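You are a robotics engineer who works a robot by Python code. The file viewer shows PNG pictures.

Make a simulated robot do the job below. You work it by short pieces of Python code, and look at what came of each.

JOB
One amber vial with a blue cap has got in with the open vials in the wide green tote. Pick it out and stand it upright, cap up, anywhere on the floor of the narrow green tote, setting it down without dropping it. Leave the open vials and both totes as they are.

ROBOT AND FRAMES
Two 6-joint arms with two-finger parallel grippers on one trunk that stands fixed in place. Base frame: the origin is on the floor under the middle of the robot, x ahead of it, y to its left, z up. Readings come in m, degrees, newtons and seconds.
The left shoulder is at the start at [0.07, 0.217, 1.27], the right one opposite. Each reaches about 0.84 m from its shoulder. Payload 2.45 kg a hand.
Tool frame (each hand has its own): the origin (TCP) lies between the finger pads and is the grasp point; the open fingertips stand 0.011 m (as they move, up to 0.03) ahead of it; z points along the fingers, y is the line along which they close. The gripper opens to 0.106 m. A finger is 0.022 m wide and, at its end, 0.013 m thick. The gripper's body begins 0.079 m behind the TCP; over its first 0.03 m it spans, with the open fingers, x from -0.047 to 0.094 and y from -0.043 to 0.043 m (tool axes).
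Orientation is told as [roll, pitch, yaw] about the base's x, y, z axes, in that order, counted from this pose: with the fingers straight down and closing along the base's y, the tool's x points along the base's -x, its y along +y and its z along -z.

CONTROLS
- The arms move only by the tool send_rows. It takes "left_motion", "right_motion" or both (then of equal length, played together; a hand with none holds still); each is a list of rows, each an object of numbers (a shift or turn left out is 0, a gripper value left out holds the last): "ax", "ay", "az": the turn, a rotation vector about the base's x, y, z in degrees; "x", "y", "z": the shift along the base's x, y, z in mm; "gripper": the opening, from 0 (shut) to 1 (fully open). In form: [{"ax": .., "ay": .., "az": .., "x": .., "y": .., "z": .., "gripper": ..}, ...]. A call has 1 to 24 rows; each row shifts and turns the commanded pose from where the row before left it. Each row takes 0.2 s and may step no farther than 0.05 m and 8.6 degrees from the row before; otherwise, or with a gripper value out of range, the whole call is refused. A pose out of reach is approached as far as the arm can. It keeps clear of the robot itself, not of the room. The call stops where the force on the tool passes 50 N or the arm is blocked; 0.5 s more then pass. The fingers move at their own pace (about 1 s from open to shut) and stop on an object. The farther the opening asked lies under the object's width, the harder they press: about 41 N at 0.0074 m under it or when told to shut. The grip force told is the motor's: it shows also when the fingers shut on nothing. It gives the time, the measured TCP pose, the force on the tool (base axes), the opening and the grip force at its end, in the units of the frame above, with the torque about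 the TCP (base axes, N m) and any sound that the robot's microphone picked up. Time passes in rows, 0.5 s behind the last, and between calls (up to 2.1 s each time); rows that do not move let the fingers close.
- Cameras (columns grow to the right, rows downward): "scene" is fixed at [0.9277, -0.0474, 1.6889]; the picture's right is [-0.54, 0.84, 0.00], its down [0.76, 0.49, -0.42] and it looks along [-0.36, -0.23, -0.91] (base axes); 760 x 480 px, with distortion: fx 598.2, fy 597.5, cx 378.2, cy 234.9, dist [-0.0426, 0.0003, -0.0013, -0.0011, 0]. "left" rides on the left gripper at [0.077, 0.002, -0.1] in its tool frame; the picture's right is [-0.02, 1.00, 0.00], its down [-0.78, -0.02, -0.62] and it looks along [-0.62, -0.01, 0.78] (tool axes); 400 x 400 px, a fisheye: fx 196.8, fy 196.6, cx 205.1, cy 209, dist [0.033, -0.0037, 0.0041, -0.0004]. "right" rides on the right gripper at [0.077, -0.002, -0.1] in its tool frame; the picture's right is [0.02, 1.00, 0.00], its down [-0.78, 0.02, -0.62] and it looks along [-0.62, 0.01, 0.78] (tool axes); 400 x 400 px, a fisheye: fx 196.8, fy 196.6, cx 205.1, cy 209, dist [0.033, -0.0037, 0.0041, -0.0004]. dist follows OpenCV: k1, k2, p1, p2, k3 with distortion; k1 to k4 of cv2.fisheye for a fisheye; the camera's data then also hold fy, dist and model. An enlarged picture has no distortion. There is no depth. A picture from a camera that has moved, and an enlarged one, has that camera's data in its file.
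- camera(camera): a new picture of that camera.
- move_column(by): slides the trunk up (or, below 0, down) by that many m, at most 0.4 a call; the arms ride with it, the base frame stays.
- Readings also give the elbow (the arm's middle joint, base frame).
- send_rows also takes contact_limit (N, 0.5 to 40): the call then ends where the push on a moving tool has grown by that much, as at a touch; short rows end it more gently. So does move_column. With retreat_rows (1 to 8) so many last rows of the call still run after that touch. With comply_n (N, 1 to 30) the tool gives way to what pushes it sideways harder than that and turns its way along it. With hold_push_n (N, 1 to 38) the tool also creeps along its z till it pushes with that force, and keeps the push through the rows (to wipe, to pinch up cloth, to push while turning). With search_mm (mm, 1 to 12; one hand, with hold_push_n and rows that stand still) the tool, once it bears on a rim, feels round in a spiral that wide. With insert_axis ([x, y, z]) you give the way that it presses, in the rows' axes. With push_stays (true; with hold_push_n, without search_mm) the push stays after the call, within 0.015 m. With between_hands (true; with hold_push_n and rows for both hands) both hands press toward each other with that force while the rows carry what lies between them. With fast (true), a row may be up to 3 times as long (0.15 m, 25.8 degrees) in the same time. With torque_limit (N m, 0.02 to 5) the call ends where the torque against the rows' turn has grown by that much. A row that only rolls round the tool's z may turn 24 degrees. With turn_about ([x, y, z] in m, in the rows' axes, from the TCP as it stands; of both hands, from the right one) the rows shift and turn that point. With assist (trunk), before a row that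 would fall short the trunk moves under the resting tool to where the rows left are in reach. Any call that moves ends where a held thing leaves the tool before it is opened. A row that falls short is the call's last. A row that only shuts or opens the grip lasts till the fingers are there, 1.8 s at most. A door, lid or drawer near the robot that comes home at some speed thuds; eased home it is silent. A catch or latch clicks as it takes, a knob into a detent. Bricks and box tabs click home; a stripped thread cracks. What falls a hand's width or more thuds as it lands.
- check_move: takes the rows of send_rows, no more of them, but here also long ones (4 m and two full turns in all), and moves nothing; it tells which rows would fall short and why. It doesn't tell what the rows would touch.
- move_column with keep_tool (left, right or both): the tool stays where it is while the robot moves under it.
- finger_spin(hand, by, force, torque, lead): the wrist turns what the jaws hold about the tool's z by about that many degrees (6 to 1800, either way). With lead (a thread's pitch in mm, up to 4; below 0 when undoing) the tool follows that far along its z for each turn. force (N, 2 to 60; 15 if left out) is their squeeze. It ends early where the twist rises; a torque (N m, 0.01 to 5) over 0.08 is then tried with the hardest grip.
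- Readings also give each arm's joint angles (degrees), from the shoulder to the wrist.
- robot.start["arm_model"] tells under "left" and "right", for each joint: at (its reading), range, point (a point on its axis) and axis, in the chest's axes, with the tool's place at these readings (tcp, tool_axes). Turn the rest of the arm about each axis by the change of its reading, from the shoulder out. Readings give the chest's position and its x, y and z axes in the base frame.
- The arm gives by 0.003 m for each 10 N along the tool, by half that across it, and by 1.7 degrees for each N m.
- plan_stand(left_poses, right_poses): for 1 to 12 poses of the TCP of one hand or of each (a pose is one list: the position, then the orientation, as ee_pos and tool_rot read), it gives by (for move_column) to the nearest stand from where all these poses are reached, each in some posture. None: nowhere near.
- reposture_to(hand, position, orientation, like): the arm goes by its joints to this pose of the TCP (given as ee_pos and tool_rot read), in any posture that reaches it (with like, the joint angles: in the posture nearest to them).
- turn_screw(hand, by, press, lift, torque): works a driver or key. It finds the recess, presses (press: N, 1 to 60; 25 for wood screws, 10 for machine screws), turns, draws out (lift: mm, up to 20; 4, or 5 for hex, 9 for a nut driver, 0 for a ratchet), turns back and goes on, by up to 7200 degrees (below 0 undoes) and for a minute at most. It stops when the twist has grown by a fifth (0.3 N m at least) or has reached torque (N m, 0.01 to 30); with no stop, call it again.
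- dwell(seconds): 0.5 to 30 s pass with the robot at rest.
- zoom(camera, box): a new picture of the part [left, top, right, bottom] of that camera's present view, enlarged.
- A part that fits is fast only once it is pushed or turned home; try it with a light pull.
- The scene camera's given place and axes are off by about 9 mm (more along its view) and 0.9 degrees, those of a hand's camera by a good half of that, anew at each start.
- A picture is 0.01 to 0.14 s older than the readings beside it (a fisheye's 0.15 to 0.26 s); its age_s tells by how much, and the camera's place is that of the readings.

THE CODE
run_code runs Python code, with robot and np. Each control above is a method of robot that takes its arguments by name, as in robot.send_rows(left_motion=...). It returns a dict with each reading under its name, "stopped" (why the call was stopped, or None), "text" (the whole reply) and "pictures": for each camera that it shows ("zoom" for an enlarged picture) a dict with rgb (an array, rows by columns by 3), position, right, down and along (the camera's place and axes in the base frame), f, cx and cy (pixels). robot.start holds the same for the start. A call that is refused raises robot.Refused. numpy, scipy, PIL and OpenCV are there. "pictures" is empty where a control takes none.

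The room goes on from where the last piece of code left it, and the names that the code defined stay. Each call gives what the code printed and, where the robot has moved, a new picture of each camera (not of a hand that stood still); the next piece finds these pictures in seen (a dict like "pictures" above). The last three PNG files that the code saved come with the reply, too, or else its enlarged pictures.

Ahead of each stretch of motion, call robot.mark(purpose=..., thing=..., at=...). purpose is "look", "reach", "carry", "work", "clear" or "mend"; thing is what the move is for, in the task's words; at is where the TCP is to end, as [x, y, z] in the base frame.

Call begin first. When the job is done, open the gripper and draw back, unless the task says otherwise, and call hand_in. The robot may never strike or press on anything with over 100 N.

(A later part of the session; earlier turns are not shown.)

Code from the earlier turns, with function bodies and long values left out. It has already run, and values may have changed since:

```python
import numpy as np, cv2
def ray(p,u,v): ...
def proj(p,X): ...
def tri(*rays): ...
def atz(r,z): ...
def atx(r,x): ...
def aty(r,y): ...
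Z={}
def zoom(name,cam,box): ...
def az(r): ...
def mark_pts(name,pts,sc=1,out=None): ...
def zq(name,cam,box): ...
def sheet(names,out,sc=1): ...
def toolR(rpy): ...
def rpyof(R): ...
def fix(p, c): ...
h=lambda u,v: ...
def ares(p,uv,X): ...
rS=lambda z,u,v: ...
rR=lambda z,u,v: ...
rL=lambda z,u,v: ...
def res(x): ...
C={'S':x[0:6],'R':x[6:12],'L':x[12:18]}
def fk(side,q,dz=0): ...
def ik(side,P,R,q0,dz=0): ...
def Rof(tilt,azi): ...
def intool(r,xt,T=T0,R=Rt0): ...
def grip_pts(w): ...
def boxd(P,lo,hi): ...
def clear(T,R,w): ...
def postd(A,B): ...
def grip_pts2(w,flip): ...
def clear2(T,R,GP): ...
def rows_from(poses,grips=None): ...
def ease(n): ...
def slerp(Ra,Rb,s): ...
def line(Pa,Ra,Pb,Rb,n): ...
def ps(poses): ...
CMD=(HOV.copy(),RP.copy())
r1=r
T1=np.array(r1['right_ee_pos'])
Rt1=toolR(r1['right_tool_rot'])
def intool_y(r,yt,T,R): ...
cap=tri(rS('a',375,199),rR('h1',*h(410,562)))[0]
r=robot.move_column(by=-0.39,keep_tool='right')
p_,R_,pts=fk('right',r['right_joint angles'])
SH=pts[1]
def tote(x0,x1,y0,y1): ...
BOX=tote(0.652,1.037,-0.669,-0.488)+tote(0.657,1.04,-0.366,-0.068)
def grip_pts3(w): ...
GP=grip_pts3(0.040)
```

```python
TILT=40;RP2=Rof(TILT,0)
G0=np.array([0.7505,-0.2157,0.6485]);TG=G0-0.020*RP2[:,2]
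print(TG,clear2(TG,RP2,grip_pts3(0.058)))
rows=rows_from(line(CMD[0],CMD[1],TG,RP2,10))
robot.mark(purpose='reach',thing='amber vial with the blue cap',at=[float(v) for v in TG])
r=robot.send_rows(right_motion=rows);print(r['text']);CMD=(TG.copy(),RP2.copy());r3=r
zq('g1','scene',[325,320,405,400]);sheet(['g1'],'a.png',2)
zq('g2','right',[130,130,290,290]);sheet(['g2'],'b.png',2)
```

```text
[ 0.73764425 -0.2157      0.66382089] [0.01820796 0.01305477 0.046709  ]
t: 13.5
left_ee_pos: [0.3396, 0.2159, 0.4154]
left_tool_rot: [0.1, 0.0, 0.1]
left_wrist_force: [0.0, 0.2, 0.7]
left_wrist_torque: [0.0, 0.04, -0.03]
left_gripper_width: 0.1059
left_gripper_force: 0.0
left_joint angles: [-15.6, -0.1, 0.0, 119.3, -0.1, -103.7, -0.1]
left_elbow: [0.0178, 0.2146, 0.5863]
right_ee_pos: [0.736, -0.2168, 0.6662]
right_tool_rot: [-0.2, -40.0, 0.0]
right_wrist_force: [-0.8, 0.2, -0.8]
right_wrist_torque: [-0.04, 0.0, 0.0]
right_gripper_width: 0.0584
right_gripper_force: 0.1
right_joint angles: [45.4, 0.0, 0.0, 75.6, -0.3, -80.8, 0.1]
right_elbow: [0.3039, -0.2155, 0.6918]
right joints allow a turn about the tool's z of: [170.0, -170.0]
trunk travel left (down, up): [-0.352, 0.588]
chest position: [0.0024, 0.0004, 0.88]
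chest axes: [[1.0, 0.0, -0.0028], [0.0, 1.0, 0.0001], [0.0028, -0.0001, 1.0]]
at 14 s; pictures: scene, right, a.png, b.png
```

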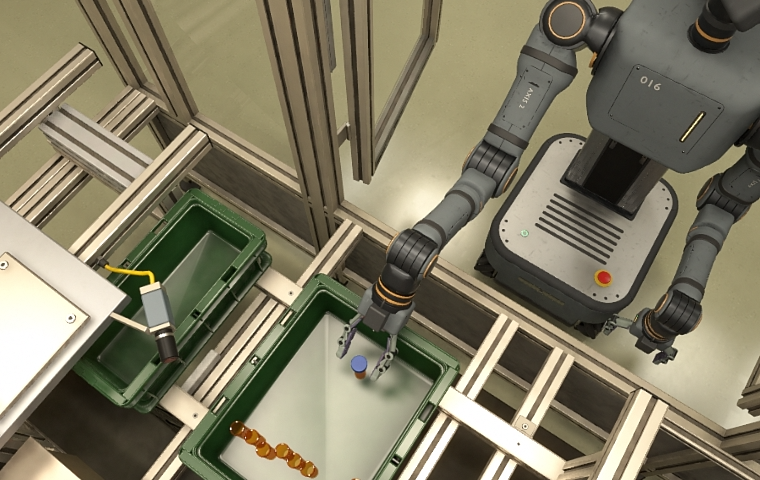

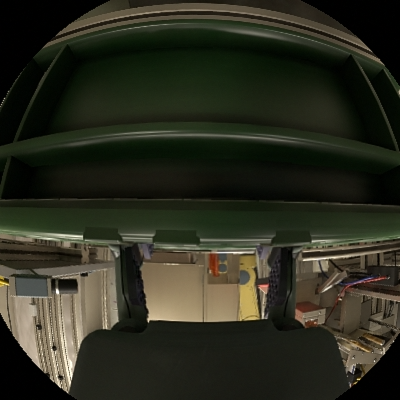

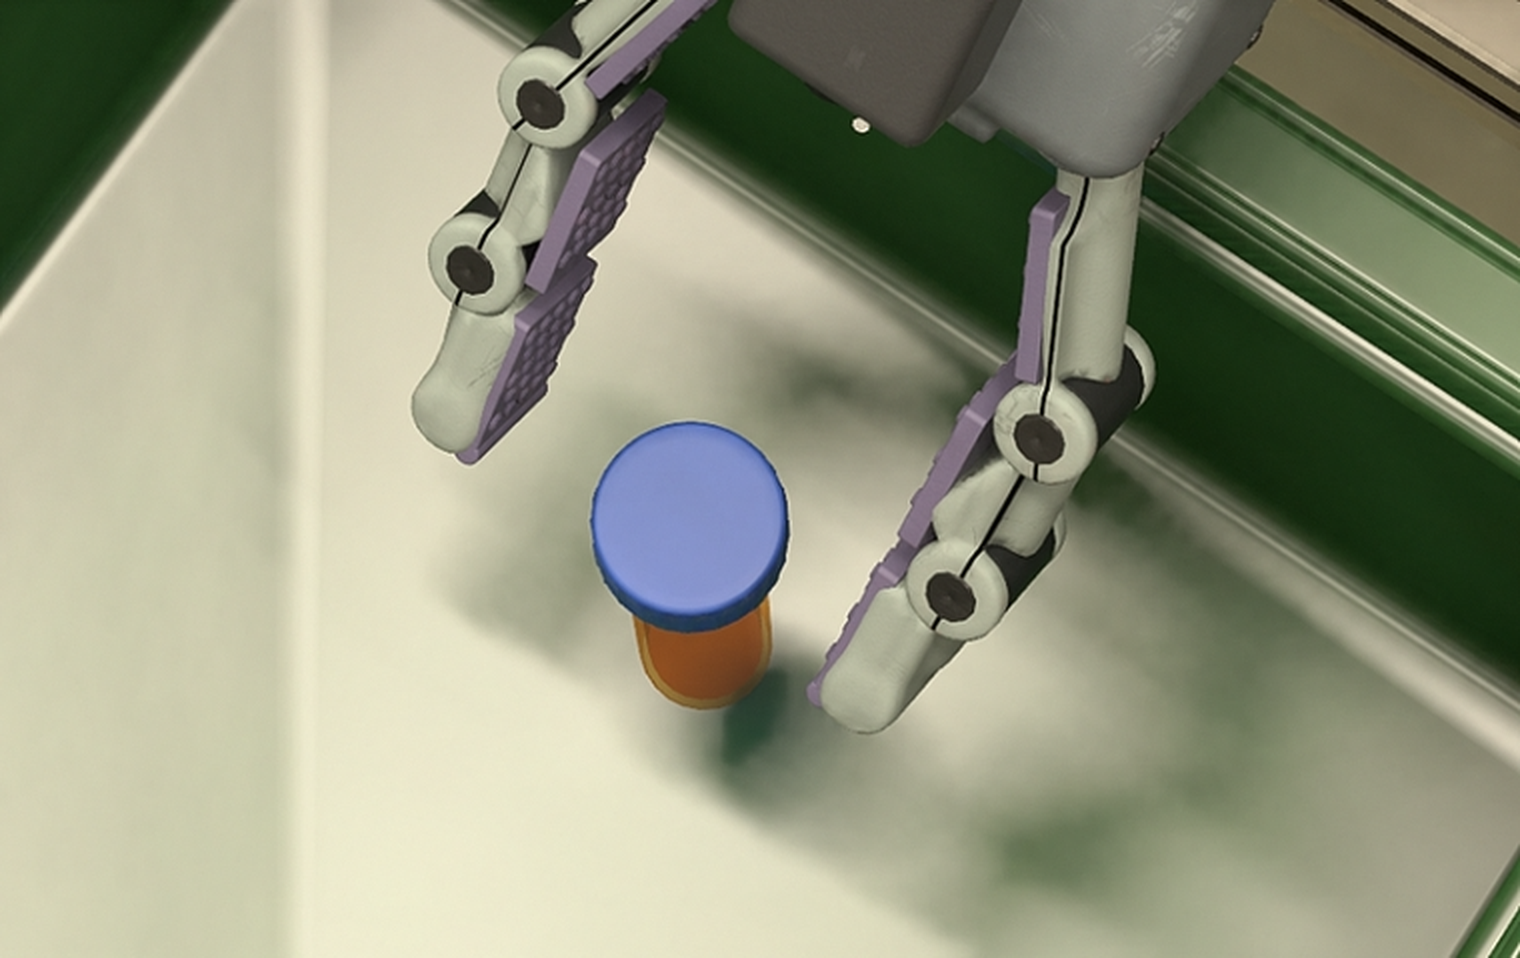

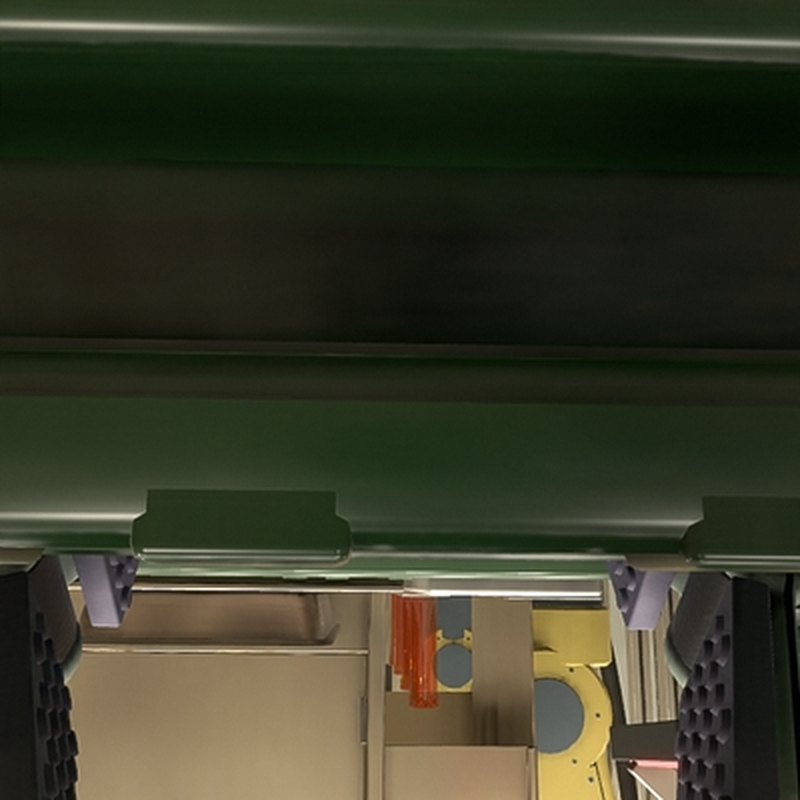

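```python
T3=np.array(r['right_ee_pos']);Rt3=toolR(r['right_tool_rot'])
KN=[(-0.012,-0.0425,-0.0368),(-0.012,-0.0417,-0.0048),(-0.012,0.0425,-0.0368),(-0.012,0.0417,-0.0048)]
for zz in (0.664,0.666):
    est=[atz(rS('g1',*h(*uv)),zz+(Rt3@k)[2])-Rt3@k for uv,k in zip([(540,103),(470,270),(1039,438),(951,597)],np.array(KN))]
    Te=np.mean(est,0);c=atz(rS('g1',*h(690,517)),0.654)
    print(Te.round(4),np.std(est,0).round(4),c,'cap mid in tool',(Rt3.T@(c-[0,0,0.0053]-Te)).round(4))
print(fix(Z['g2'],C['R'])['position'],atx(rR('g2',*h(400,555)),0.67),atx(rR('g2',*h(400,579)),1.035))
print('tab',tri(rR('g2',*h(345,563)),rR('h1',*h(367,114))),atx(rR('g2',*h(335,563)),0.670))
```

```text
[ 0.7364 -0.218   0.664 ] [0.0002 0.0003 0.    ] [ 0.7504 -0.2166  0.654 ] cap mid in tool [-0.0009  0.0015  0.0207]
[ 0.7367 -0.2176  0.666 ] [0.0001 0.0002 0.    ] [ 0.7504 -0.2166  0.654 ] cap mid in tool [0.0006 0.0011 0.022 ]
[ 0.61425298 -0.21951828  0.69053372] [ 0.67   -0.2167  0.689 ] [ 1.035  -0.1982  0.6899]
tab (array([ 0.6721, -0.221 ,  0.6895]), [0.0008, 0.0008]) [ 0.67   -0.2208  0.6895]
at 14 s; pictures: none, as the robot has not moved
```

```python
robot.mark(purpose='reach',thing='amber vial with the blue cap',at=[0.7365,-0.216,0.664])
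r=robot.send_rows(right_motion=[dict(x=0.3,y=1.0,z=-2,gripper=0.42),dict(gripper=0.225),dict(),dict()]);print(r['text']);r4=r
CMD=(CMD[0]+[0.0003,0.001,-0.002],CMD[1])
zq('g3','scene',[325,320,405,400]);sheet(['g3'],'a.png',2)
```

```text
t: 15.0
left_ee_pos: [0.3396, 0.2159, 0.4153]
left_tool_rot: [0.1, 0.0, 0.1]
left_wrist_force: [0.7, -0.3, -0.5]
left_mean force: [-0.39, 0.16, -0.34]
left_wrist_torque: [-0.02, 0.01, 0.03]
left_gripper_width: 0.1059
left_gripper_force: 0.1
left_joint angles: [-15.6, -0.1, 0.0, 119.3, -0.1, -103.7, -0.1]
left_elbow: [0.0178, 0.2146, 0.5863]
right_ee_pos: [0.7366, -0.2168, 0.6631]
right_tool_rot: [-0.2, -40.0, 0.0]
right_wrist_force: [0.0, -0.1, -0.5]
right_mean force: [0.04, 0.17, 0.01]
right_wrist_torque: [0.03, 0.02, 0.0]
right_gripper_width: 0.0287
right_gripper_force: 19.6
right_joint angles: [45.4, -0.1, 0.0, 75.3, -0.4, -80.6, 0.1]
right_elbow: [0.3009, -0.2183, 0.6944]
right joints allow a turn about the tool's z of: [170.0, -170.0]
trunk travel left (down, up): [-0.352, 0.588]
chest position: [0.0024, 0.0005, 0.88]
chest axes: [[1.0, 0.0, -0.0027], [0.0, 1.0, 0.0], [0.0027, 0.0, 1.0]]
at 15 s; pictures: scene, right, a.png
```

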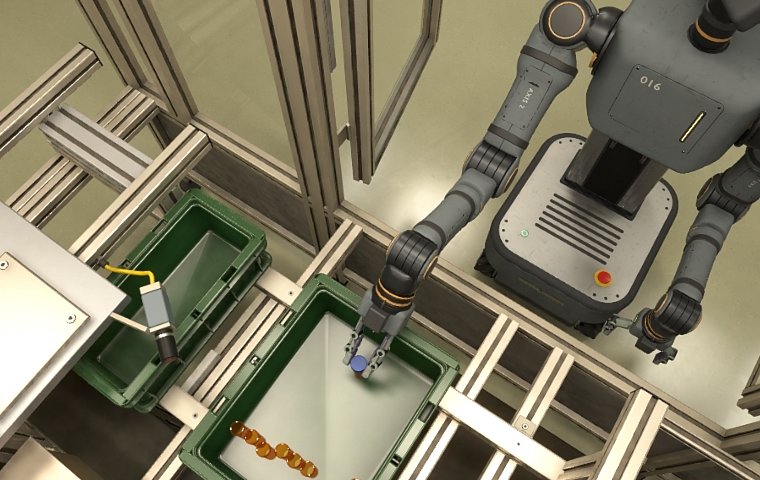

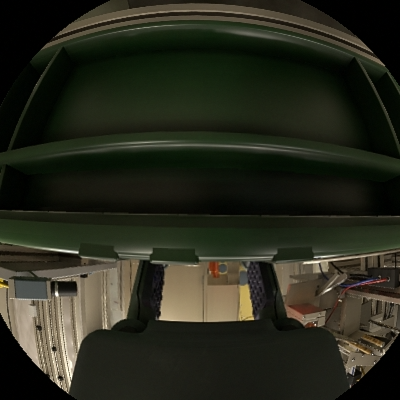

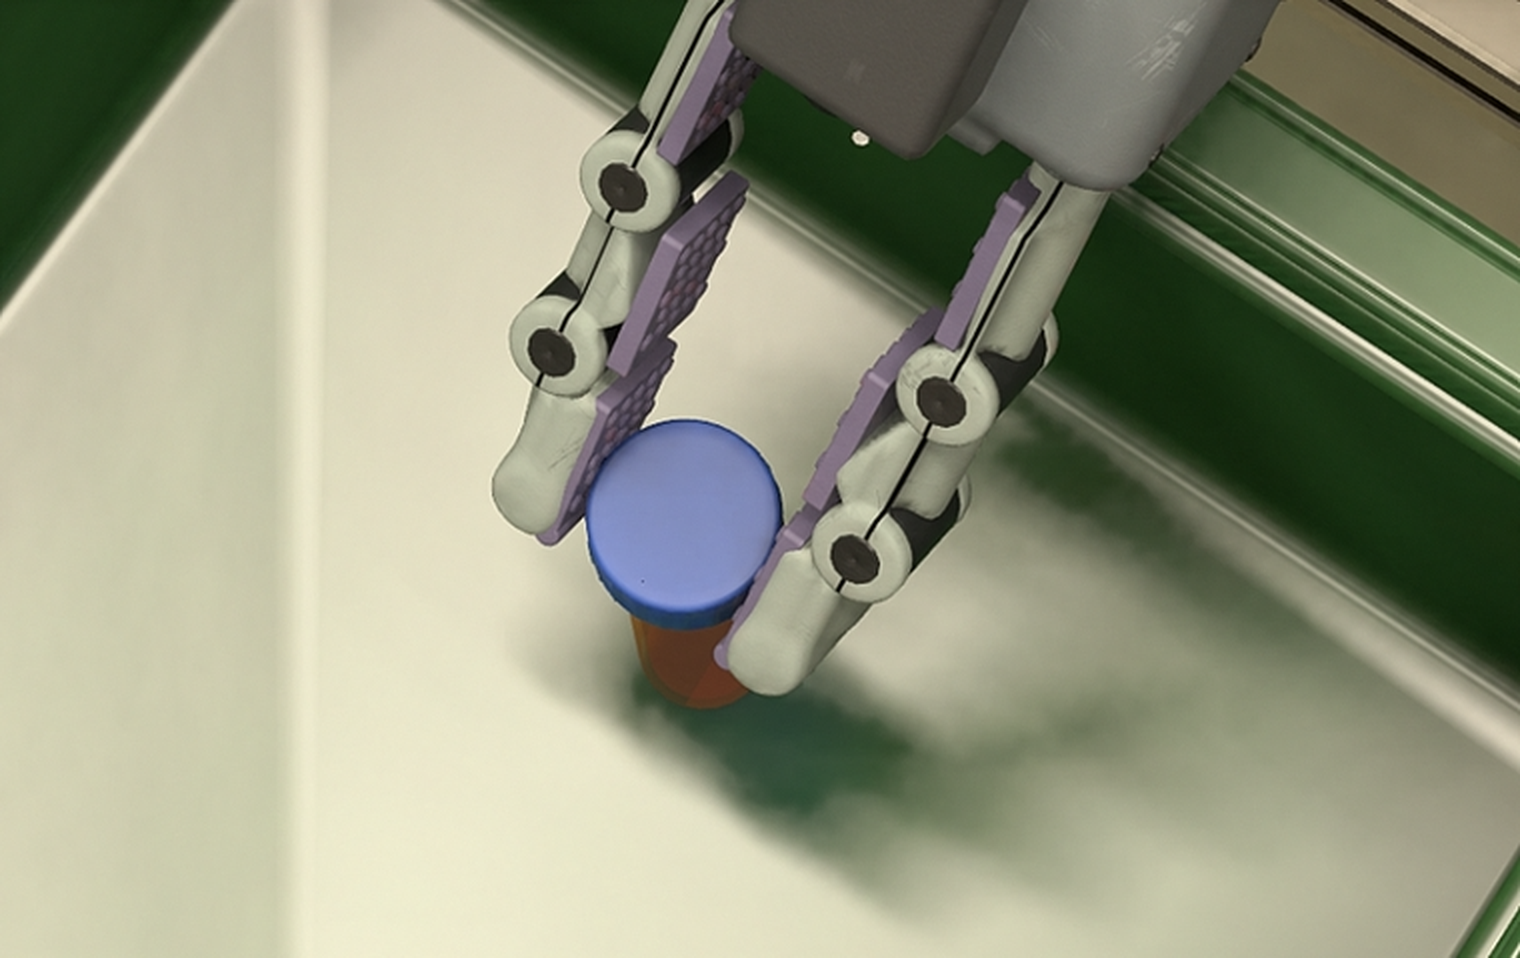

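```python
GO=0.021
AZ=-32;RQ=Rof(TILT,AZ)
Gs=CMD[0]+GO*CMD[1][:,2]   # cap middle, in commanded terms
print(Gs)
GQ=np.array([0.7445,-0.5765,Gs[2]])
GU=np.array([0.7415,-0.566,Gs[2]+0.135])
N=22
def sm(t): t=np.clip(t,0,1);return (1-np.cos(np.pi*t))/2
path=[]
for i in range(N+1):
    sh=sm((i-3)/(N-3)); G=Gs+(GU-Gs)*sh; G[2]=Gs[2]+0.152*sm(i/9)-0.017*sm((i-18)/4)
    R=Rof(TILT,AZ*sh);path.append((G-GO*R[:,2],R))
GPh=grip_pts3(0.029)
def report(path,q):
  for T,R in path:
    G=T+GO*R[:,2]; V=np.array([G+[0.012*np.cos(a),0.012*np.sin(a),-zz] for a in np.arange(0,6.28,0.5) for zz in (0.04,0.06,0.08)])
    dv=min(boxd(V,*b).min() for b in BOX)
    q,e=ik('right',T-[0.0035,0,-0.002],R,q);pts=fk('right',q)[2]
    print(T.round(3),q.round(0),round(e,1),'hand',clear2(T,R,GPh).round(3),'vial',round(dv,3),'post',round(postd(pts[4],pts[5])-0.031,3),'elb',pts[3].round(3))
report(path+[(GQ-GO*RQ[:,2]+[0,0,d],RQ) for d in (0.1,0.06,0.03,0.015,0)],r['right_joint angles'])
rows=rows_from(path);print(max(np.linalg.norm([a['x'],a['y'],a['z']]) for a in rows))
print(robot.check_move(right_motion=rows_from(path+[(GQ-GO*RQ[:,2],RQ)]))['text'])
```

```text
[ 0.75144279 -0.2147      0.64573396]
[ 0.738 -0.215  0.662] [ 45.  -0.   0.  75.   0. -80.   0.] 0.0 hand [0.017 0.011 0.046] vial 0.057 post 0.237 elb [ 0.302 -0.215  0.692]
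[ 0.738 -0.215  0.666] [ 46.  -0.   0.  75.   0. -81.   0.] 0.0 hand [0.02  0.016 0.047] vial 0.057 post 0.237 elb [ 0.303 -0.215  0.694]
[ 0.738 -0.215  0.68 ] [ 47.  -0.   0.  76.   0. -83.   0.] 0.0 hand [0.028 0.029 0.049] vial 0.057 post 0.237 elb [ 0.307 -0.215  0.699]
[ 0.738 -0.215  0.7  ] [ 49.  -0.   0.  76.   0. -85.   0.] 0.0 hand [0.041 0.049 0.057] vial 0.057 post 0.237 elb [ 0.314 -0.215  0.708]
[ 0.738 -0.217  0.725] [ 52.   0.   0.  76.   0. -88.   0.] 0.0 hand [0.057 0.074 0.072] vial 0.056 post 0.235 elb [ 0.322 -0.216  0.719]
[ 0.738 -0.224  0.751] [ 55.   1.   0.  76.   0. -90.   0.] 0.0 hand [0.074 0.1   0.091] vial 0.056 post 0.231 elb [ 0.33  -0.22   0.733]
[ 0.737 -0.235  0.776] [ 58.   2.   0.  75.   1. -93.   1.] 0.0 hand [0.089 0.125 0.112] vial 0.056 post 0.223 elb [ 0.337 -0.227  0.748]
[ 0.737 -0.251  0.796] [ 61.   4.   0.  74.   1. -94.   1.] 0.0 hand [0.101 0.145 0.13 ] vial 0.06 post 0.212 elb [ 0.343 -0.235  0.76 ]
[ 0.736 -0.27   0.809] [ 63.   6.   0.  73.   2. -95.   2.] 0.0 hand [0.1   0.158 0.142] vial 0.065 post 0.199 elb [ 0.346 -0.245  0.77 ]
[ 0.736 -0.293  0.814] [ 63.   8.   0.  72.   3. -95.   3.] 0.0 hand [0.095 0.163 0.146] vial 0.051 post 0.183 elb [ 0.346 -0.257  0.775]
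[ 0.735 -0.318  0.814] [ 64.  11.   0.  71.   4. -95.   3.] 0.0 hand [0.091 0.163 0.146] vial 0.032 post 0.166 elb [ 0.345 -0.27   0.777]
[ 0.734 -0.344  0.814] [ 64.  13.   0.  69.   4. -94.   4.] 0.0 hand [0.091 0.163 0.145] vial 0.026 post 0.148 elb [ 0.343 -0.283  0.781]
[ 0.734 -0.372  0.814] [ 65.  16.   0.  67.   5. -93.   5.] 0.0 hand [0.091 0.163 0.145] vial 0.026 post 0.129 elb [ 0.341 -0.296  0.786]
[ 0.733 -0.401  0.814] [ 66.  18.   0.  65.   5. -91.   5.] 0.0 hand [0.092 0.163 0.144] vial 0.037 post 0.11 elb [ 0.34  -0.308  0.792]
[ 0.733 -0.429  0.814] [ 67.  20.   0.  62.   5. -90.   6.] 0.0 hand [0.096 0.163 0.144] vial 0.05 post 0.093 elb [ 0.338 -0.319  0.799]
[ 0.732 -0.456  0.814] [ 69.  22.   0.  58.   5. -88.   6.] 0.0 hand [0.091 0.164 0.144] vial 0.03 post 0.076 elb [ 0.337 -0.328  0.808]
[ 0.731 -0.481  0.814] [ 71.  24.   0.  54.   5. -86.   6.] 0.0 hand [0.091 0.163 0.148] vial 0.026 post 0.061 elb [ 0.336 -0.336  0.818]
[ 0.731 -0.503  0.814] [ 73.  25.   0.  49.   4. -84.   6.] 0.0 hand [0.091 0.163 0.148] vial 0.026 post 0.048 elb [ 0.336 -0.342  0.829]
[ 0.731 -0.522  0.814] [ 75.  26.   0.  45.   3. -81.   6.] 0.0 hand [0.091 0.163 0.145] vial 0.029 post 0.038 elb [ 0.335 -0.346  0.84 ]
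[ 0.73  -0.538  0.811] [ 77.  27.   0.  41.   2. -79.   6.] 0.0 hand [0.09  0.161 0.141] vial 0.037 post 0.03 elb [ 0.335 -0.349  0.849]
[ 0.73  -0.55   0.805] [ 78.  27.   0.  38.   2. -77.   7.] 0.0 hand [0.087 0.155 0.133] vial 0.044 post 0.024 elb [ 0.334 -0.352  0.854]
[ 0.73  -0.556  0.799] [ 78.  28.   0.  36.   1. -76.   7.] 0.0 hand [0.084 0.149 0.126] vial 0.047 post 0.02 elb [ 0.333 -0.354  0.855]
[ 0.73  -0.559  0.797] [ 78.  28.   0.  36.   1. -75.   7.] 0.0 hand [0.082 0.146 0.124] vial 0.048 post 0.019 elb [ 0.333 -0.354  0.856]
[ 0.733 -0.569  0.762] [ 76.  29.   0.  32.   3. -70.   6.] 0.0 hand [0.061 0.111 0.088] vial 0.053 post 0.012 elb [ 0.33  -0.357  0.847]
[ 0.733 -0.569  0.722] [ 71.  29.   0.  34.   4. -67.   8.] 0.0 hand [0.037 0.071 0.051] vial 0.053 post 0.01 elb [ 0.326 -0.359  0.823]
[ 0.733 -0.569  0.692] [ 68.  29.   0.  34.   5. -64.   8.] 0.0 hand [0.023 0.041 0.028] vial 0.053 post 0.01 elb [ 0.322 -0.358  0.81 ]
[ 0.733 -0.569  0.677] [ 67.  29.   0.  33.   6. -63.   8.] 0.0 hand [0.017 0.026 0.02 ] vial 0.053 post 0.01 elb [ 0.321 -0.358  0.805]
[ 0.733 -0.569  0.662] [ 66.  29.   0.  32.   6. -61.   9.] 0.0 hand [0.009 0.011 0.018] vial 0.053 post 0.01 elb [ 0.32  -0.357  0.8  ]
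28.419150499304756
every row is in reach
at 15 s; pictures: scene
```

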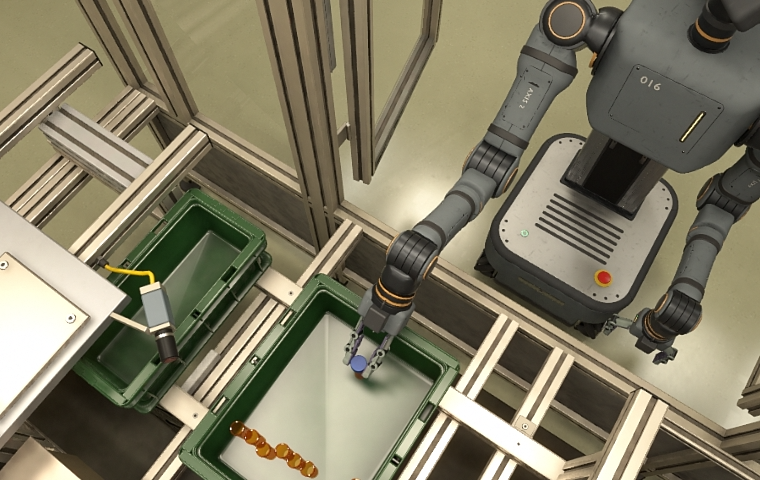

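```python
robot.mark(purpose='carry',thing='amber vial with the blue cap',at=[float(v) for v in GQ-GO*RQ[:,2]])
r=robot.send_rows(right_motion=rows);print(r['text']);r5=r;CMD=path[-1]
zq('c1','scene',[150,170,330,310]);sheet(['c1'],'a.png',2)
zq('c2','right',[100,40,310,260]);zq('c3','right',[160,110,250,230]);sheet(['c2','c3'],'b.png',2)
zq('c4','scene',[230,80,480,280]);sheet(['c4'],'c.png',2)
```

```text
t: 20.7
left_ee_pos: [0.3396, 0.2155, 0.4155]
left_tool_rot: [0.1, 0.0, 0.1]
left_wrist_force: [0.4, 0.0, -0.3]
left_wrist_torque: [0.0, -0.01, 0.02]
left_gripper_width: 0.1059
left_gripper_force: 0.0
left_joint angles: [-15.6, -0.1, 0.0, 119.3, -0.1, -103.7, -0.1]
left_elbow: [0.0178, 0.2146, 0.5863]
right_ee_pos: [0.7296, -0.5601, 0.7978]
right_tool_rot: [-0.3, -39.8, -31.9]
right_wrist_force: [0.1, -0.4, -0.4]
right_wrist_torque: [0.01, -0.02, -0.02]
right_gripper_width: 0.0287
right_gripper_force: 20.3
right_joint angles: [78.7, 27.6, 0.0, 35.0, 0.7, -75.1, 6.8]
right_elbow: [0.3329, -0.3554, 0.8588]
right joints allow a turn about the tool's z of: [160.0, -180.0]
trunk travel left (down, up): [-0.352, 0.588]
chest position: [0.0018, -0.001, 0.8794]
chest axes: [[1.0, 0.0, -0.0028], [0.0, 1.0, 0.001], [0.0028, -0.001, 1.0]]
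at 21 s; pictures: scene, right, a.png, b.png, c.png
```

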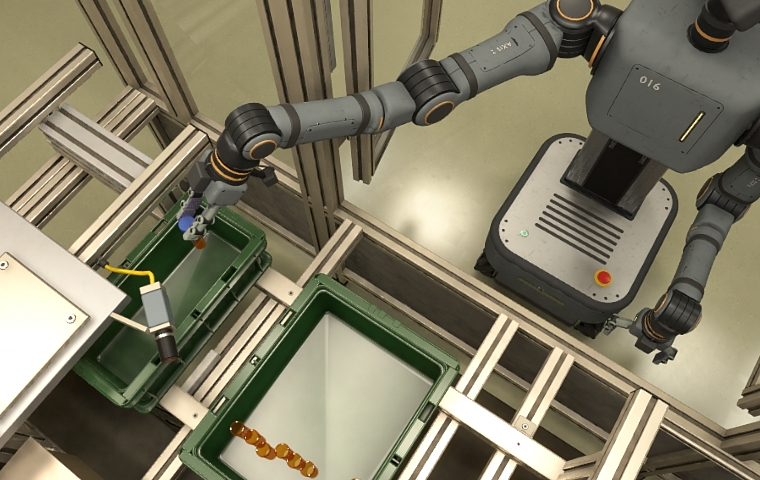

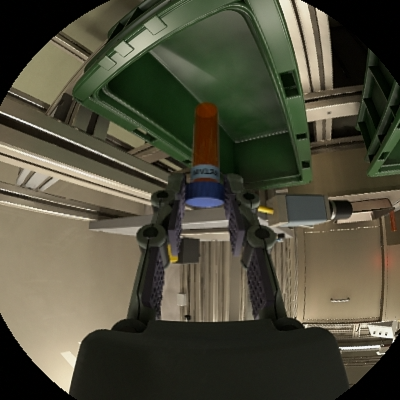

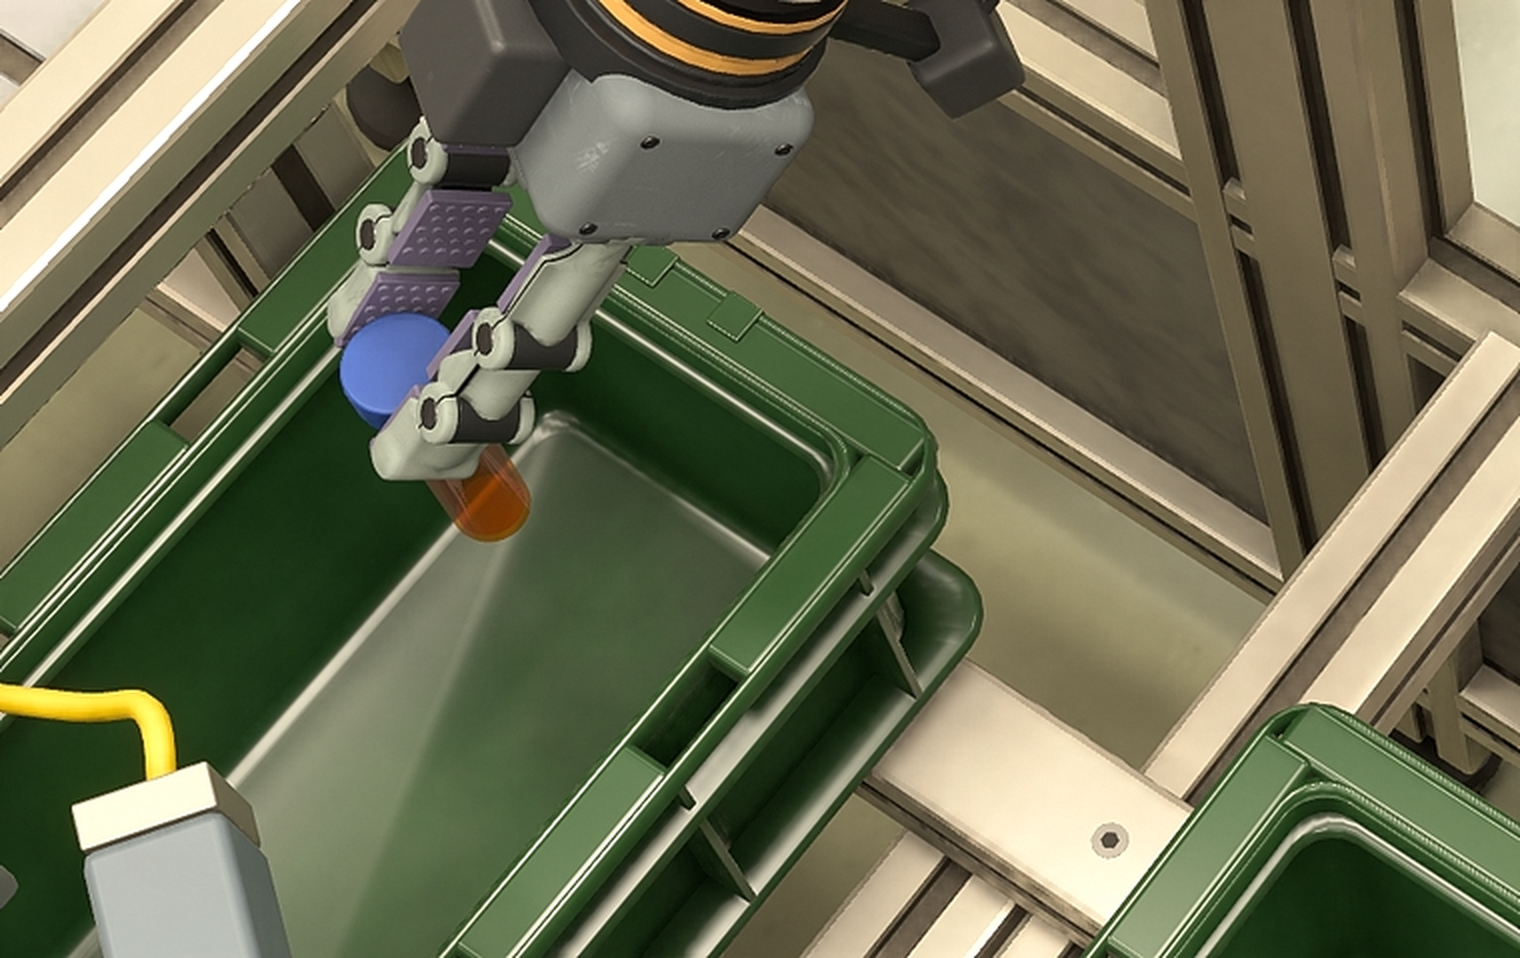

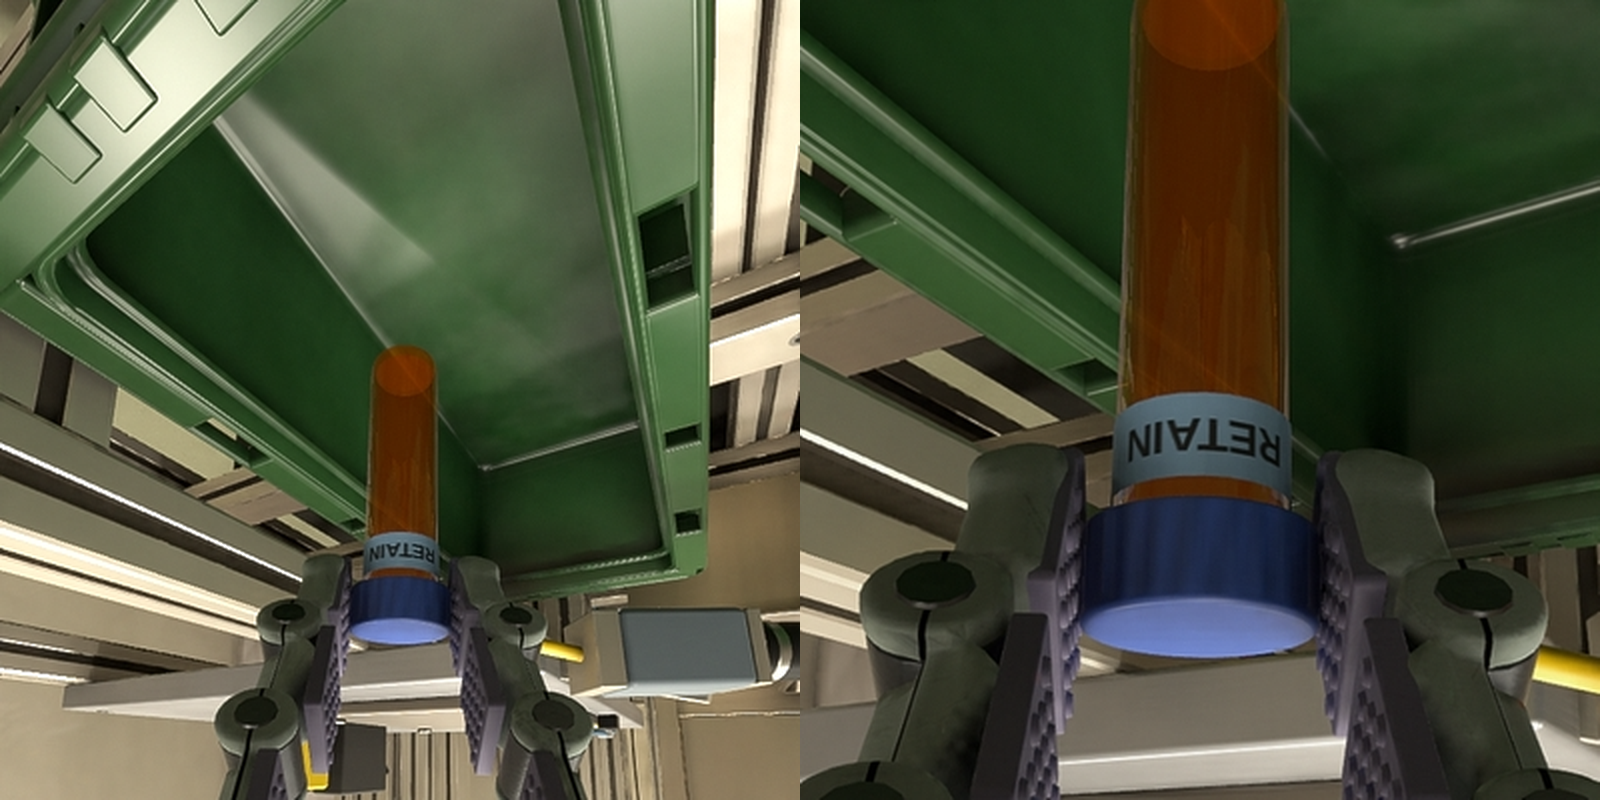

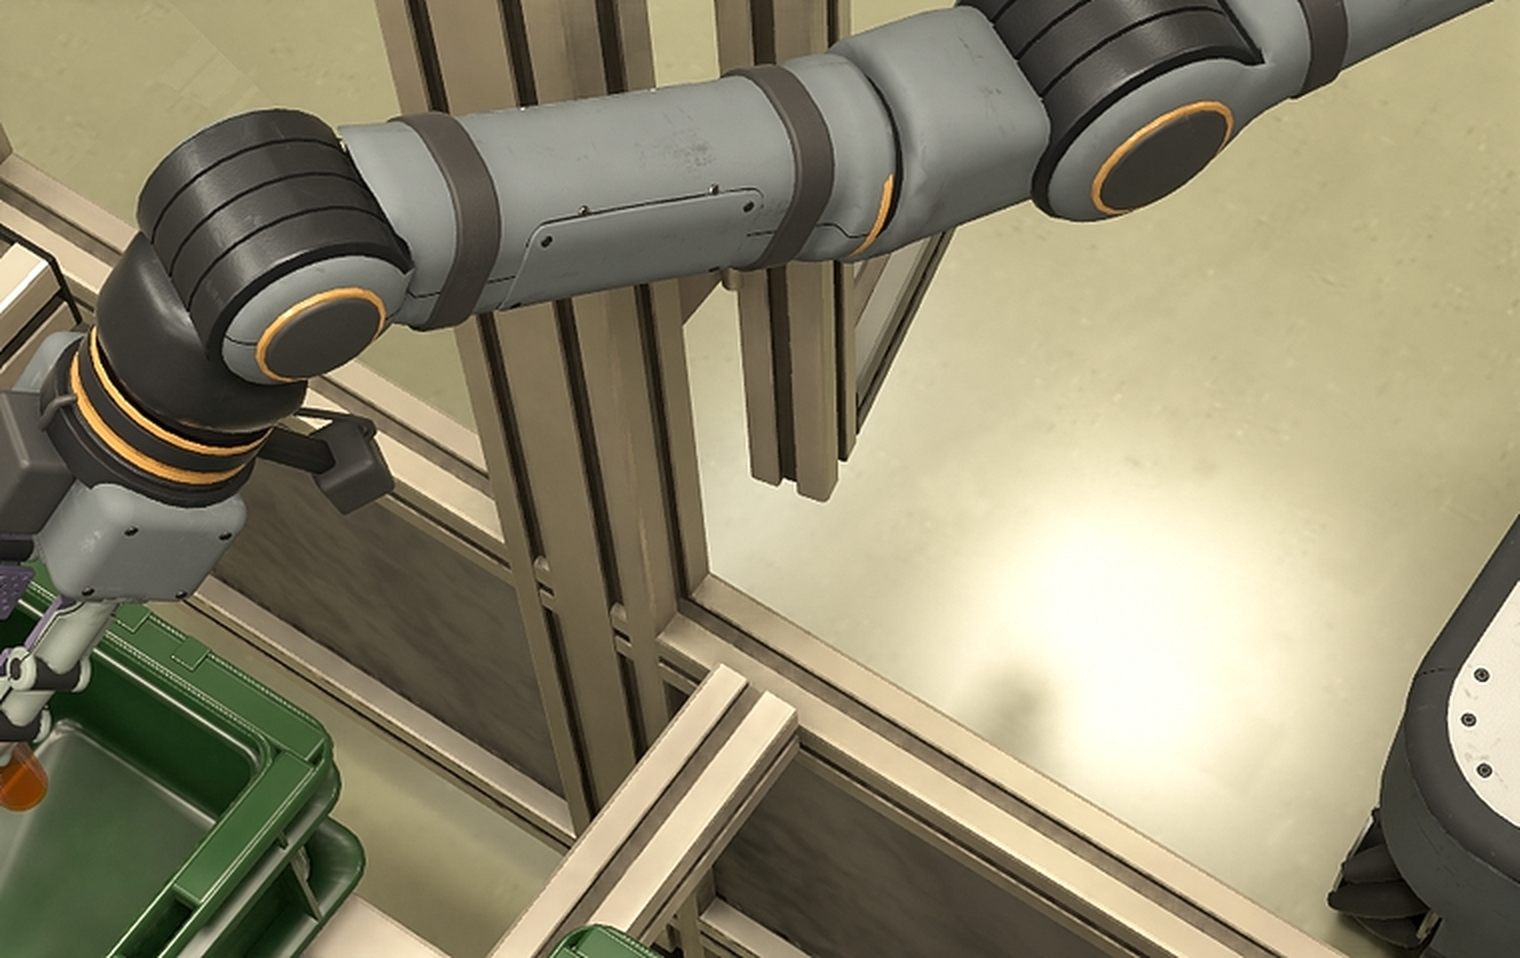

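```python
T5=np.array(r['right_ee_pos']);Rt5=toolR(r['right_tool_rot'])
top,e1=tri(rS('c1',*h(398,364)),rR('c3',*h(399,627)))
bot,e2=tri(rS('c1',*h(490,504)),rR('c2',*h(404,371)))
print(top,e1,bot,e2,'axis',top-bot,'cap top in tool',(Rt5.T@(top-T5)).round(4))
print('slot',tri(rS('c1',*h(709,648)),rR('c2',*h(637,213))),tri(rS('c1',*h(748,675)),rR('c2',*h(696,189))),tri(rS('c1',*h(629,745)),rR('c2',*h(647,313))))
print('slot-',tri(rS('c1',*h(268,355)),rR('c2',*h(210,420))),tri(rS('c1',*h(188,443)),rR('c2',*h(256,454))))
print('tab',tri(rS('c1',*h(707,320)),rR('c2',*h(221,36))),tri(rS('c1',*h(657,289)),rR('c2',*h(157,100))))
print('inner edge',[atz(rR('c2',*h(*p)),0.690) for p in [(340,5),(215,120),(110,212)]],[atz(rR('c2',*h(*p)),0.676) for p in [(560,0),(590,170),(625,350)]])
for uv in [(650,142),(783,149),(588,229),(720,234),(745,235)]: print('body',intool_y(rS('c1',*h(*uv)),0.042,T5,Rt5))
for uv in [(955,119),(915,80),(1025,83),(975,20)]: print('cam',intool_y(rS('c1',*h(*uv)),0.014,T5,Rt5))
print('rail/post',atz(rS('c4',*h(708,573)),0.5),atz(rS('c4',*h(658,638)),0.5),tri(rS('c4',*h(708,573)),rR('r2',*h(227,195))),tri(rS('c4',*h(658,638)),rR('r2',*h(233,251))))
```

```text
[ 0.7413 -0.5689  0.7886] [0.0003, 0.0003] [ 0.7414 -0.5688  0.7052] [0.0006, 0.0006] axis [-1.00e-04 -1.00e-04  8.34e-02] cap top in tool [-0.0053 -0.0012  0.0164]
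slot (array([ 0.7382, -0.5006,  0.692 ]), [0.0003, 0.0003]) (array([ 0.7386, -0.4876,  0.6923]), [0.0003, 0.0003]) (array([ 0.7709, -0.501 ,  0.6915]), [0.0002, 0.0002])
slot- (array([ 0.7387, -0.6568,  0.6915]), [0.0, 0.0]) (array([ 0.769 , -0.6612,  0.6872]), [0.0017, 0.0017])
tab (array([ 0.6644, -0.5624,  0.6941]), [0.0003, 0.0003]) (array([ 0.6644, -0.5809,  0.6934]), [0.0002, 0.0002])
inner edge [array([ 0.6738, -0.5422,  0.69  ]), array([ 0.6739, -0.5756,  0.69  ]), array([ 0.6733, -0.6138,  0.69  ])] [array([ 0.7006, -0.5089,  0.676 ]), array([ 0.7346, -0.5096,  0.676 ]), array([ 0.8018, -0.5101,  0.676 ])]
body [-0.0214  0.042  -0.1302]
body [ 0.0122  0.042  -0.1298]
body [-0.0215  0.042  -0.0982]
body [ 0.0123  0.042  -0.0977]
body [ 0.0189  0.042  -0.0975]
cam [ 0.0812  0.014  -0.1091]
cam [ 0.0621  0.014  -0.1228]
cam [ 0.0928  0.014  -0.1242]
cam [ 0.0659  0.014  -0.1459]
rail/post [ 0.438 -0.481  0.5  ] [ 0.4792 -0.4804  0.5   ] (array([ 0.4366, -0.4817,  0.4965]), [0.0005, 0.0005]) (array([ 0.4791, -0.4814,  0.4999]), [0.0009, 0.0009])
at 21 s; pictures: none, as the robot has not moved
```

```python
GQ=np.array([0.7472,-0.574,Gs[2]]);TQ=GQ-GO*RQ[:,2]
pre=TQ+[0,0,0.006]
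rows=rows_from(line(CMD[0],CMD[1],pre,RQ,12))
slow=[dict(z=-0.8)]*12
ck=robot.check_move(right_motion=rows+slow)['text'];print(ck)
if 'every row' in ck:
    robot.mark(purpose='carry',thing='amber vial with the blue cap',at=[float(v) for v in TQ])
    r=robot.send_rows(right_motion=rows);print({k:v for k,v in r.items() if k.startswith('right') or k=='stopped'})
    if r['stopped'] is None and np.linalg.norm(r['right_wrist_force'])<2.5:
        r=robot.send_rows(right_motion=slow,contact_limit=2.5);print(r['text'])
    zq('d1','scene',[170,200,280,300]);sheet(['d1'],'a.png',2)
```

```text
every row is in reach
{'stopped': None, 'right_ee_pos': [0.736, -0.5674, 0.668], 'right_tool_rot': [-0.2, -39.7, -31.8], 'right_wrist_force': [0.7, 0.2, -0.7], 'right_wrist_torque': [0.01, -0.03, 0.03], 'right_gripper_width': 0.0287, 'right_gripper_force': 19.1, 'right_joint angles': [67.0, 28.0, 0.0, 31.6, 4.8, -61.3, 8.9], 'right_elbow': [0.3228, -0.3563, 0.8059], "right joints allow a turn about the tool's z of": [160.0, -180.0]}
t: 25.9
left_ee_pos: [0.3395, 0.2156, 0.4155]
left_tool_rot: [0.1, 0.0, 0.1]
left_wrist_force: [0.1, 0.5, 0.7]
left_wrist_torque: [-0.03, 0.04, -0.03]
left_gripper_width: 0.1059
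left_gripper_force: 0.0
left_joint angles: [-15.6, 0.0, 0.0, 119.3, -0.1, -103.7, -0.1]
left_elbow: [0.0178, 0.2146, 0.5863]
right_ee_pos: [0.7346, -0.5678, 0.6633]
right_tool_rot: [-0.3, -40.1, -32.0]
right_wrist_force: [0.4, 0.8, 1.4]
right_wrist_torque: [0.0, 0.01, 0.0]
right_gripper_width: 0.0287
right_gripper_force: 19.9
right_joint angles: [66.4, 28.0, 0.0, 31.6, 5.0, -60.5, 9.1]
right_elbow: [0.3226, -0.3555, 0.8018]
right joints allow a turn about the tool's z of: [160.0, -180.0]
trunk travel left (down, up): [-0.353, 0.587]
chest position: [0.0015, -0.0009, 0.8795]
chest axes: [[1.0, 0.0, -0.0025], [0.0, 1.0, 0.0007], [0.0025, -0.0007, 1.0]]
stopped in row 10 (right hand): the force on the tool changed by as much as was asked; the commanded pose now lies on the row's line, as far along as the tool got
at 26 s; pictures: scene, right, a.png
```

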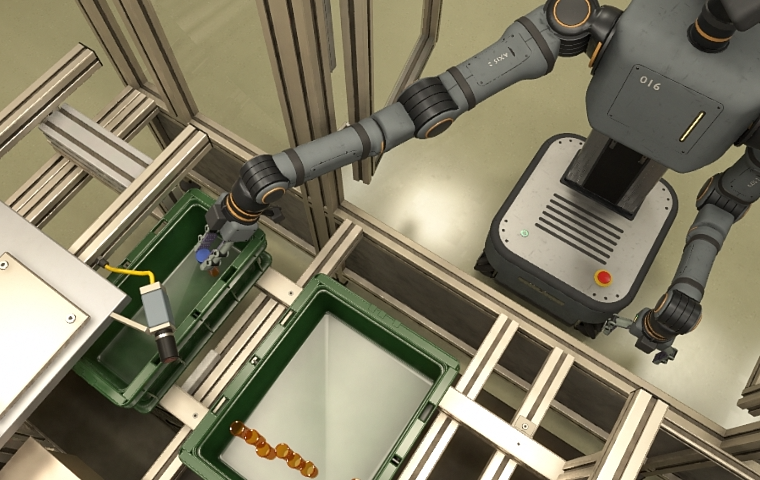

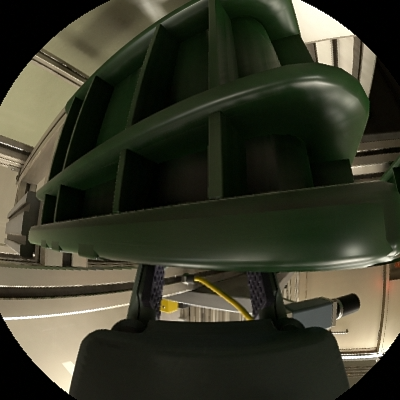

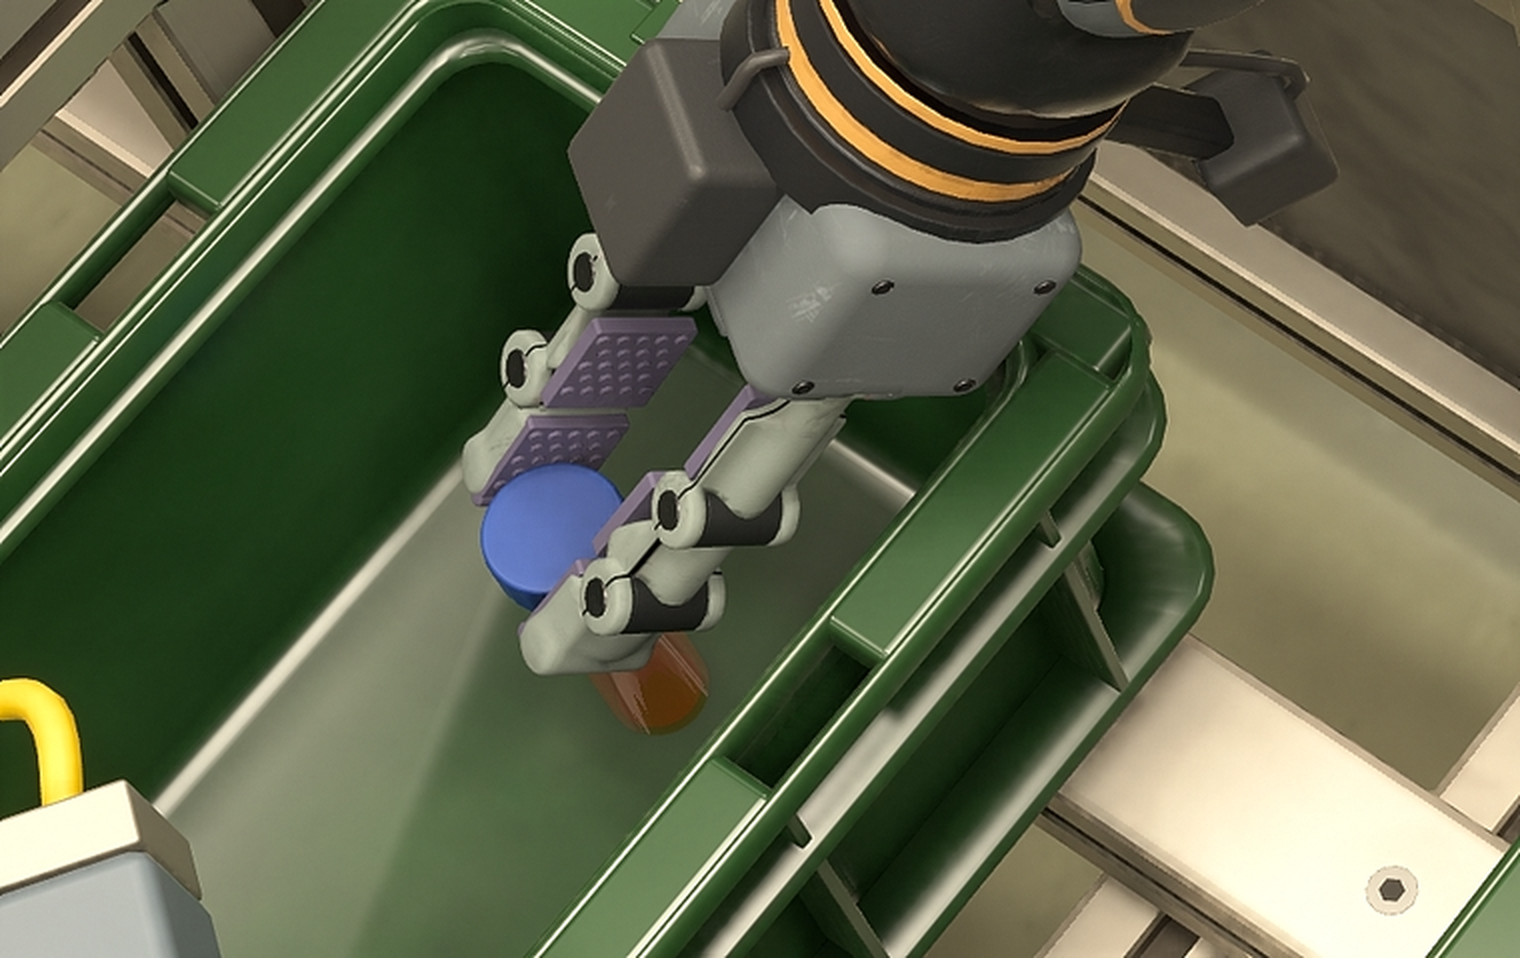

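```python
T6=np.array(r['right_ee_pos'])
print('top',atz(rS('d1',*h(554,528)),0.654),'bottom',atz(rS('d1',*h(657,688)),0.5705))
Tm=T6+[0,-0.001,0]
GPo=grip_pts3(0.043);print(clear2(Tm,RQ,GPo))
END=np.array([0.63,-0.36,0.80]);N=16;out=[]
for i in range(N+1):
    sh=sm((i-4)/(N-4));T=T6+(END-T6)*sh;T[2]=T6[2]+(END[2]-T6[2])*sm(i/9)
    out.append((T,Rof(TILT,AZ+(-16-AZ)*sh)))
q=r['right_joint angles']
for T,R in out:
    q,e=ik('right',T-[0.003,0,-0.001],R,q);pts=fk('right',q)[2]
    W=GPo[0]@R.T+T
    print(T.round(3),q.round(0),round(e,1),clear2(T,R,GPo).round(3),'tip z',W[:,2].min().round(3),'post',round(postd(pts[4],pts[5])-0.031,3),round(boxd(W,(0.44,-0.56,0),(0.485,-0.481,2)).min(),3),pts[3].round(3))
orows=rows_from(out);print(robot.check_move(right_motion=orows)['text'])
```

```text
top [ 0.7462 -0.5759  0.654 ] bottom [ 0.7472 -0.5763  0.5705]
[0.00519387 0.01253388 0.01719563]
[ 0.735 -0.568  0.663] [ 67.  28.   0.  31.   5. -60.   9.] 0.0 [0.004 0.013 0.017] tip z 0.633 post 0.012 0.093 [ 0.322 -0.356  0.803]
[ 0.735 -0.568  0.667] [ 67.  28.   0.  31.   5. -61.   9.] 0.0 [0.007 0.017 0.017] tip z 0.637 post 0.012 0.093 [ 0.322 -0.356  0.804]
[ 0.735 -0.568  0.679] [ 68.  28.   0.  32.   5. -62.   9.] 0.0 [0.012 0.029 0.02 ] tip z 0.649 post 0.012 0.093 [ 0.323 -0.357  0.808]
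[ 0.735 -0.568  0.697] [ 69.  29.   0.  33.   5. -64.   8.] 0.0 [0.019 0.047 0.031] tip z 0.667 post 0.012 0.093 [ 0.324 -0.357  0.814]
[ 0.735 -0.568  0.72 ] [ 71.  29.   0.  33.   4. -67.   8.] 0.0 [0.03  0.069 0.048] tip z 0.689 post 0.013 0.093 [ 0.327 -0.357  0.824]
[ 0.733 -0.564  0.744] [ 72.  29.   0.  35.   4. -70.   7.] 0.0 [0.041 0.093 0.071] tip z 0.713 post 0.014 0.091 [ 0.328 -0.357  0.83 ]
[ 0.728 -0.554  0.766] [ 71.  29.   0.  42.   5. -75.   7.] 0.0 [0.05  0.115 0.096] tip z 0.735 post 0.017 0.085 [ 0.327 -0.357  0.825]
[ 0.719 -0.537  0.784] [ 69.  29.   0.  50.   6. -81.   8.] 0.0 [0.062 0.133 0.119] tip z 0.753 post 0.022 0.076 [ 0.324 -0.358  0.814]
[ 0.708 -0.516  0.796] [ 65.  29.   0.  58.   8. -86.   8.] 0.0 [0.073 0.146 0.139] tip z 0.765 post 0.03 0.068 [ 0.319 -0.358  0.799]
[ 0.696 -0.491  0.8  ] [ 61.  29.   0.  67.  10. -91.   9.] 0.0 [0.078 0.153 0.151] tip z 0.769 post 0.041 0.066 [ 0.313 -0.357  0.781]
[ 0.682 -0.464  0.8  ] [ 57.  28.   0.  76.  12. -95.  11.] 0.0 [0.077 0.154 0.154] tip z 0.769 post 0.055 0.074 [ 0.306 -0.356  0.763]
[ 0.669 -0.437  0.8  ] [ 54.  28.   0.  83.  13. -98.  12.] 0.0 [0.079 0.155 0.162] tip z 0.769 post 0.071 0.084 [ 0.3   -0.353  0.749]
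[ 0.656 -0.412  0.8  ] [  51.   27.    0.   89.   14. -101.   12.] 0.0 [0.079 0.159 0.172] tip z 0.769 post 0.088 0.087 [ 0.295 -0.348  0.737]
[ 0.645 -0.39   0.8  ] [  49.   25.    0.   94.   14. -104.   13.] 0.0 [0.077 0.164 0.181] tip z 0.769 post 0.102 0.096 [ 0.292 -0.343  0.727]
[ 0.637 -0.374  0.8  ] [  48.   24.    0.   97.   14. -106.   13.] 0.0 [0.077 0.168 0.189] tip z 0.769 post 0.113 0.105 [ 0.291 -0.337  0.721]
[ 0.632 -0.364  0.8  ] [  47.   23.    0.   99.   13. -107.   13.] 0.0 [0.078 0.171 0.193] tip z 0.769 post 0.12 0.111 [ 0.29  -0.333  0.717]
[ 0.63 -0.36  0.8 ] [  47.   23.    0.  100.   13. -107.   13.] 0.0 [0.078 0.172 0.195] tip z 0.769 post 0.123 0.113 [ 0.29  -0.332  0.715]
every row is in reach
at 26 s; pictures: scene
```

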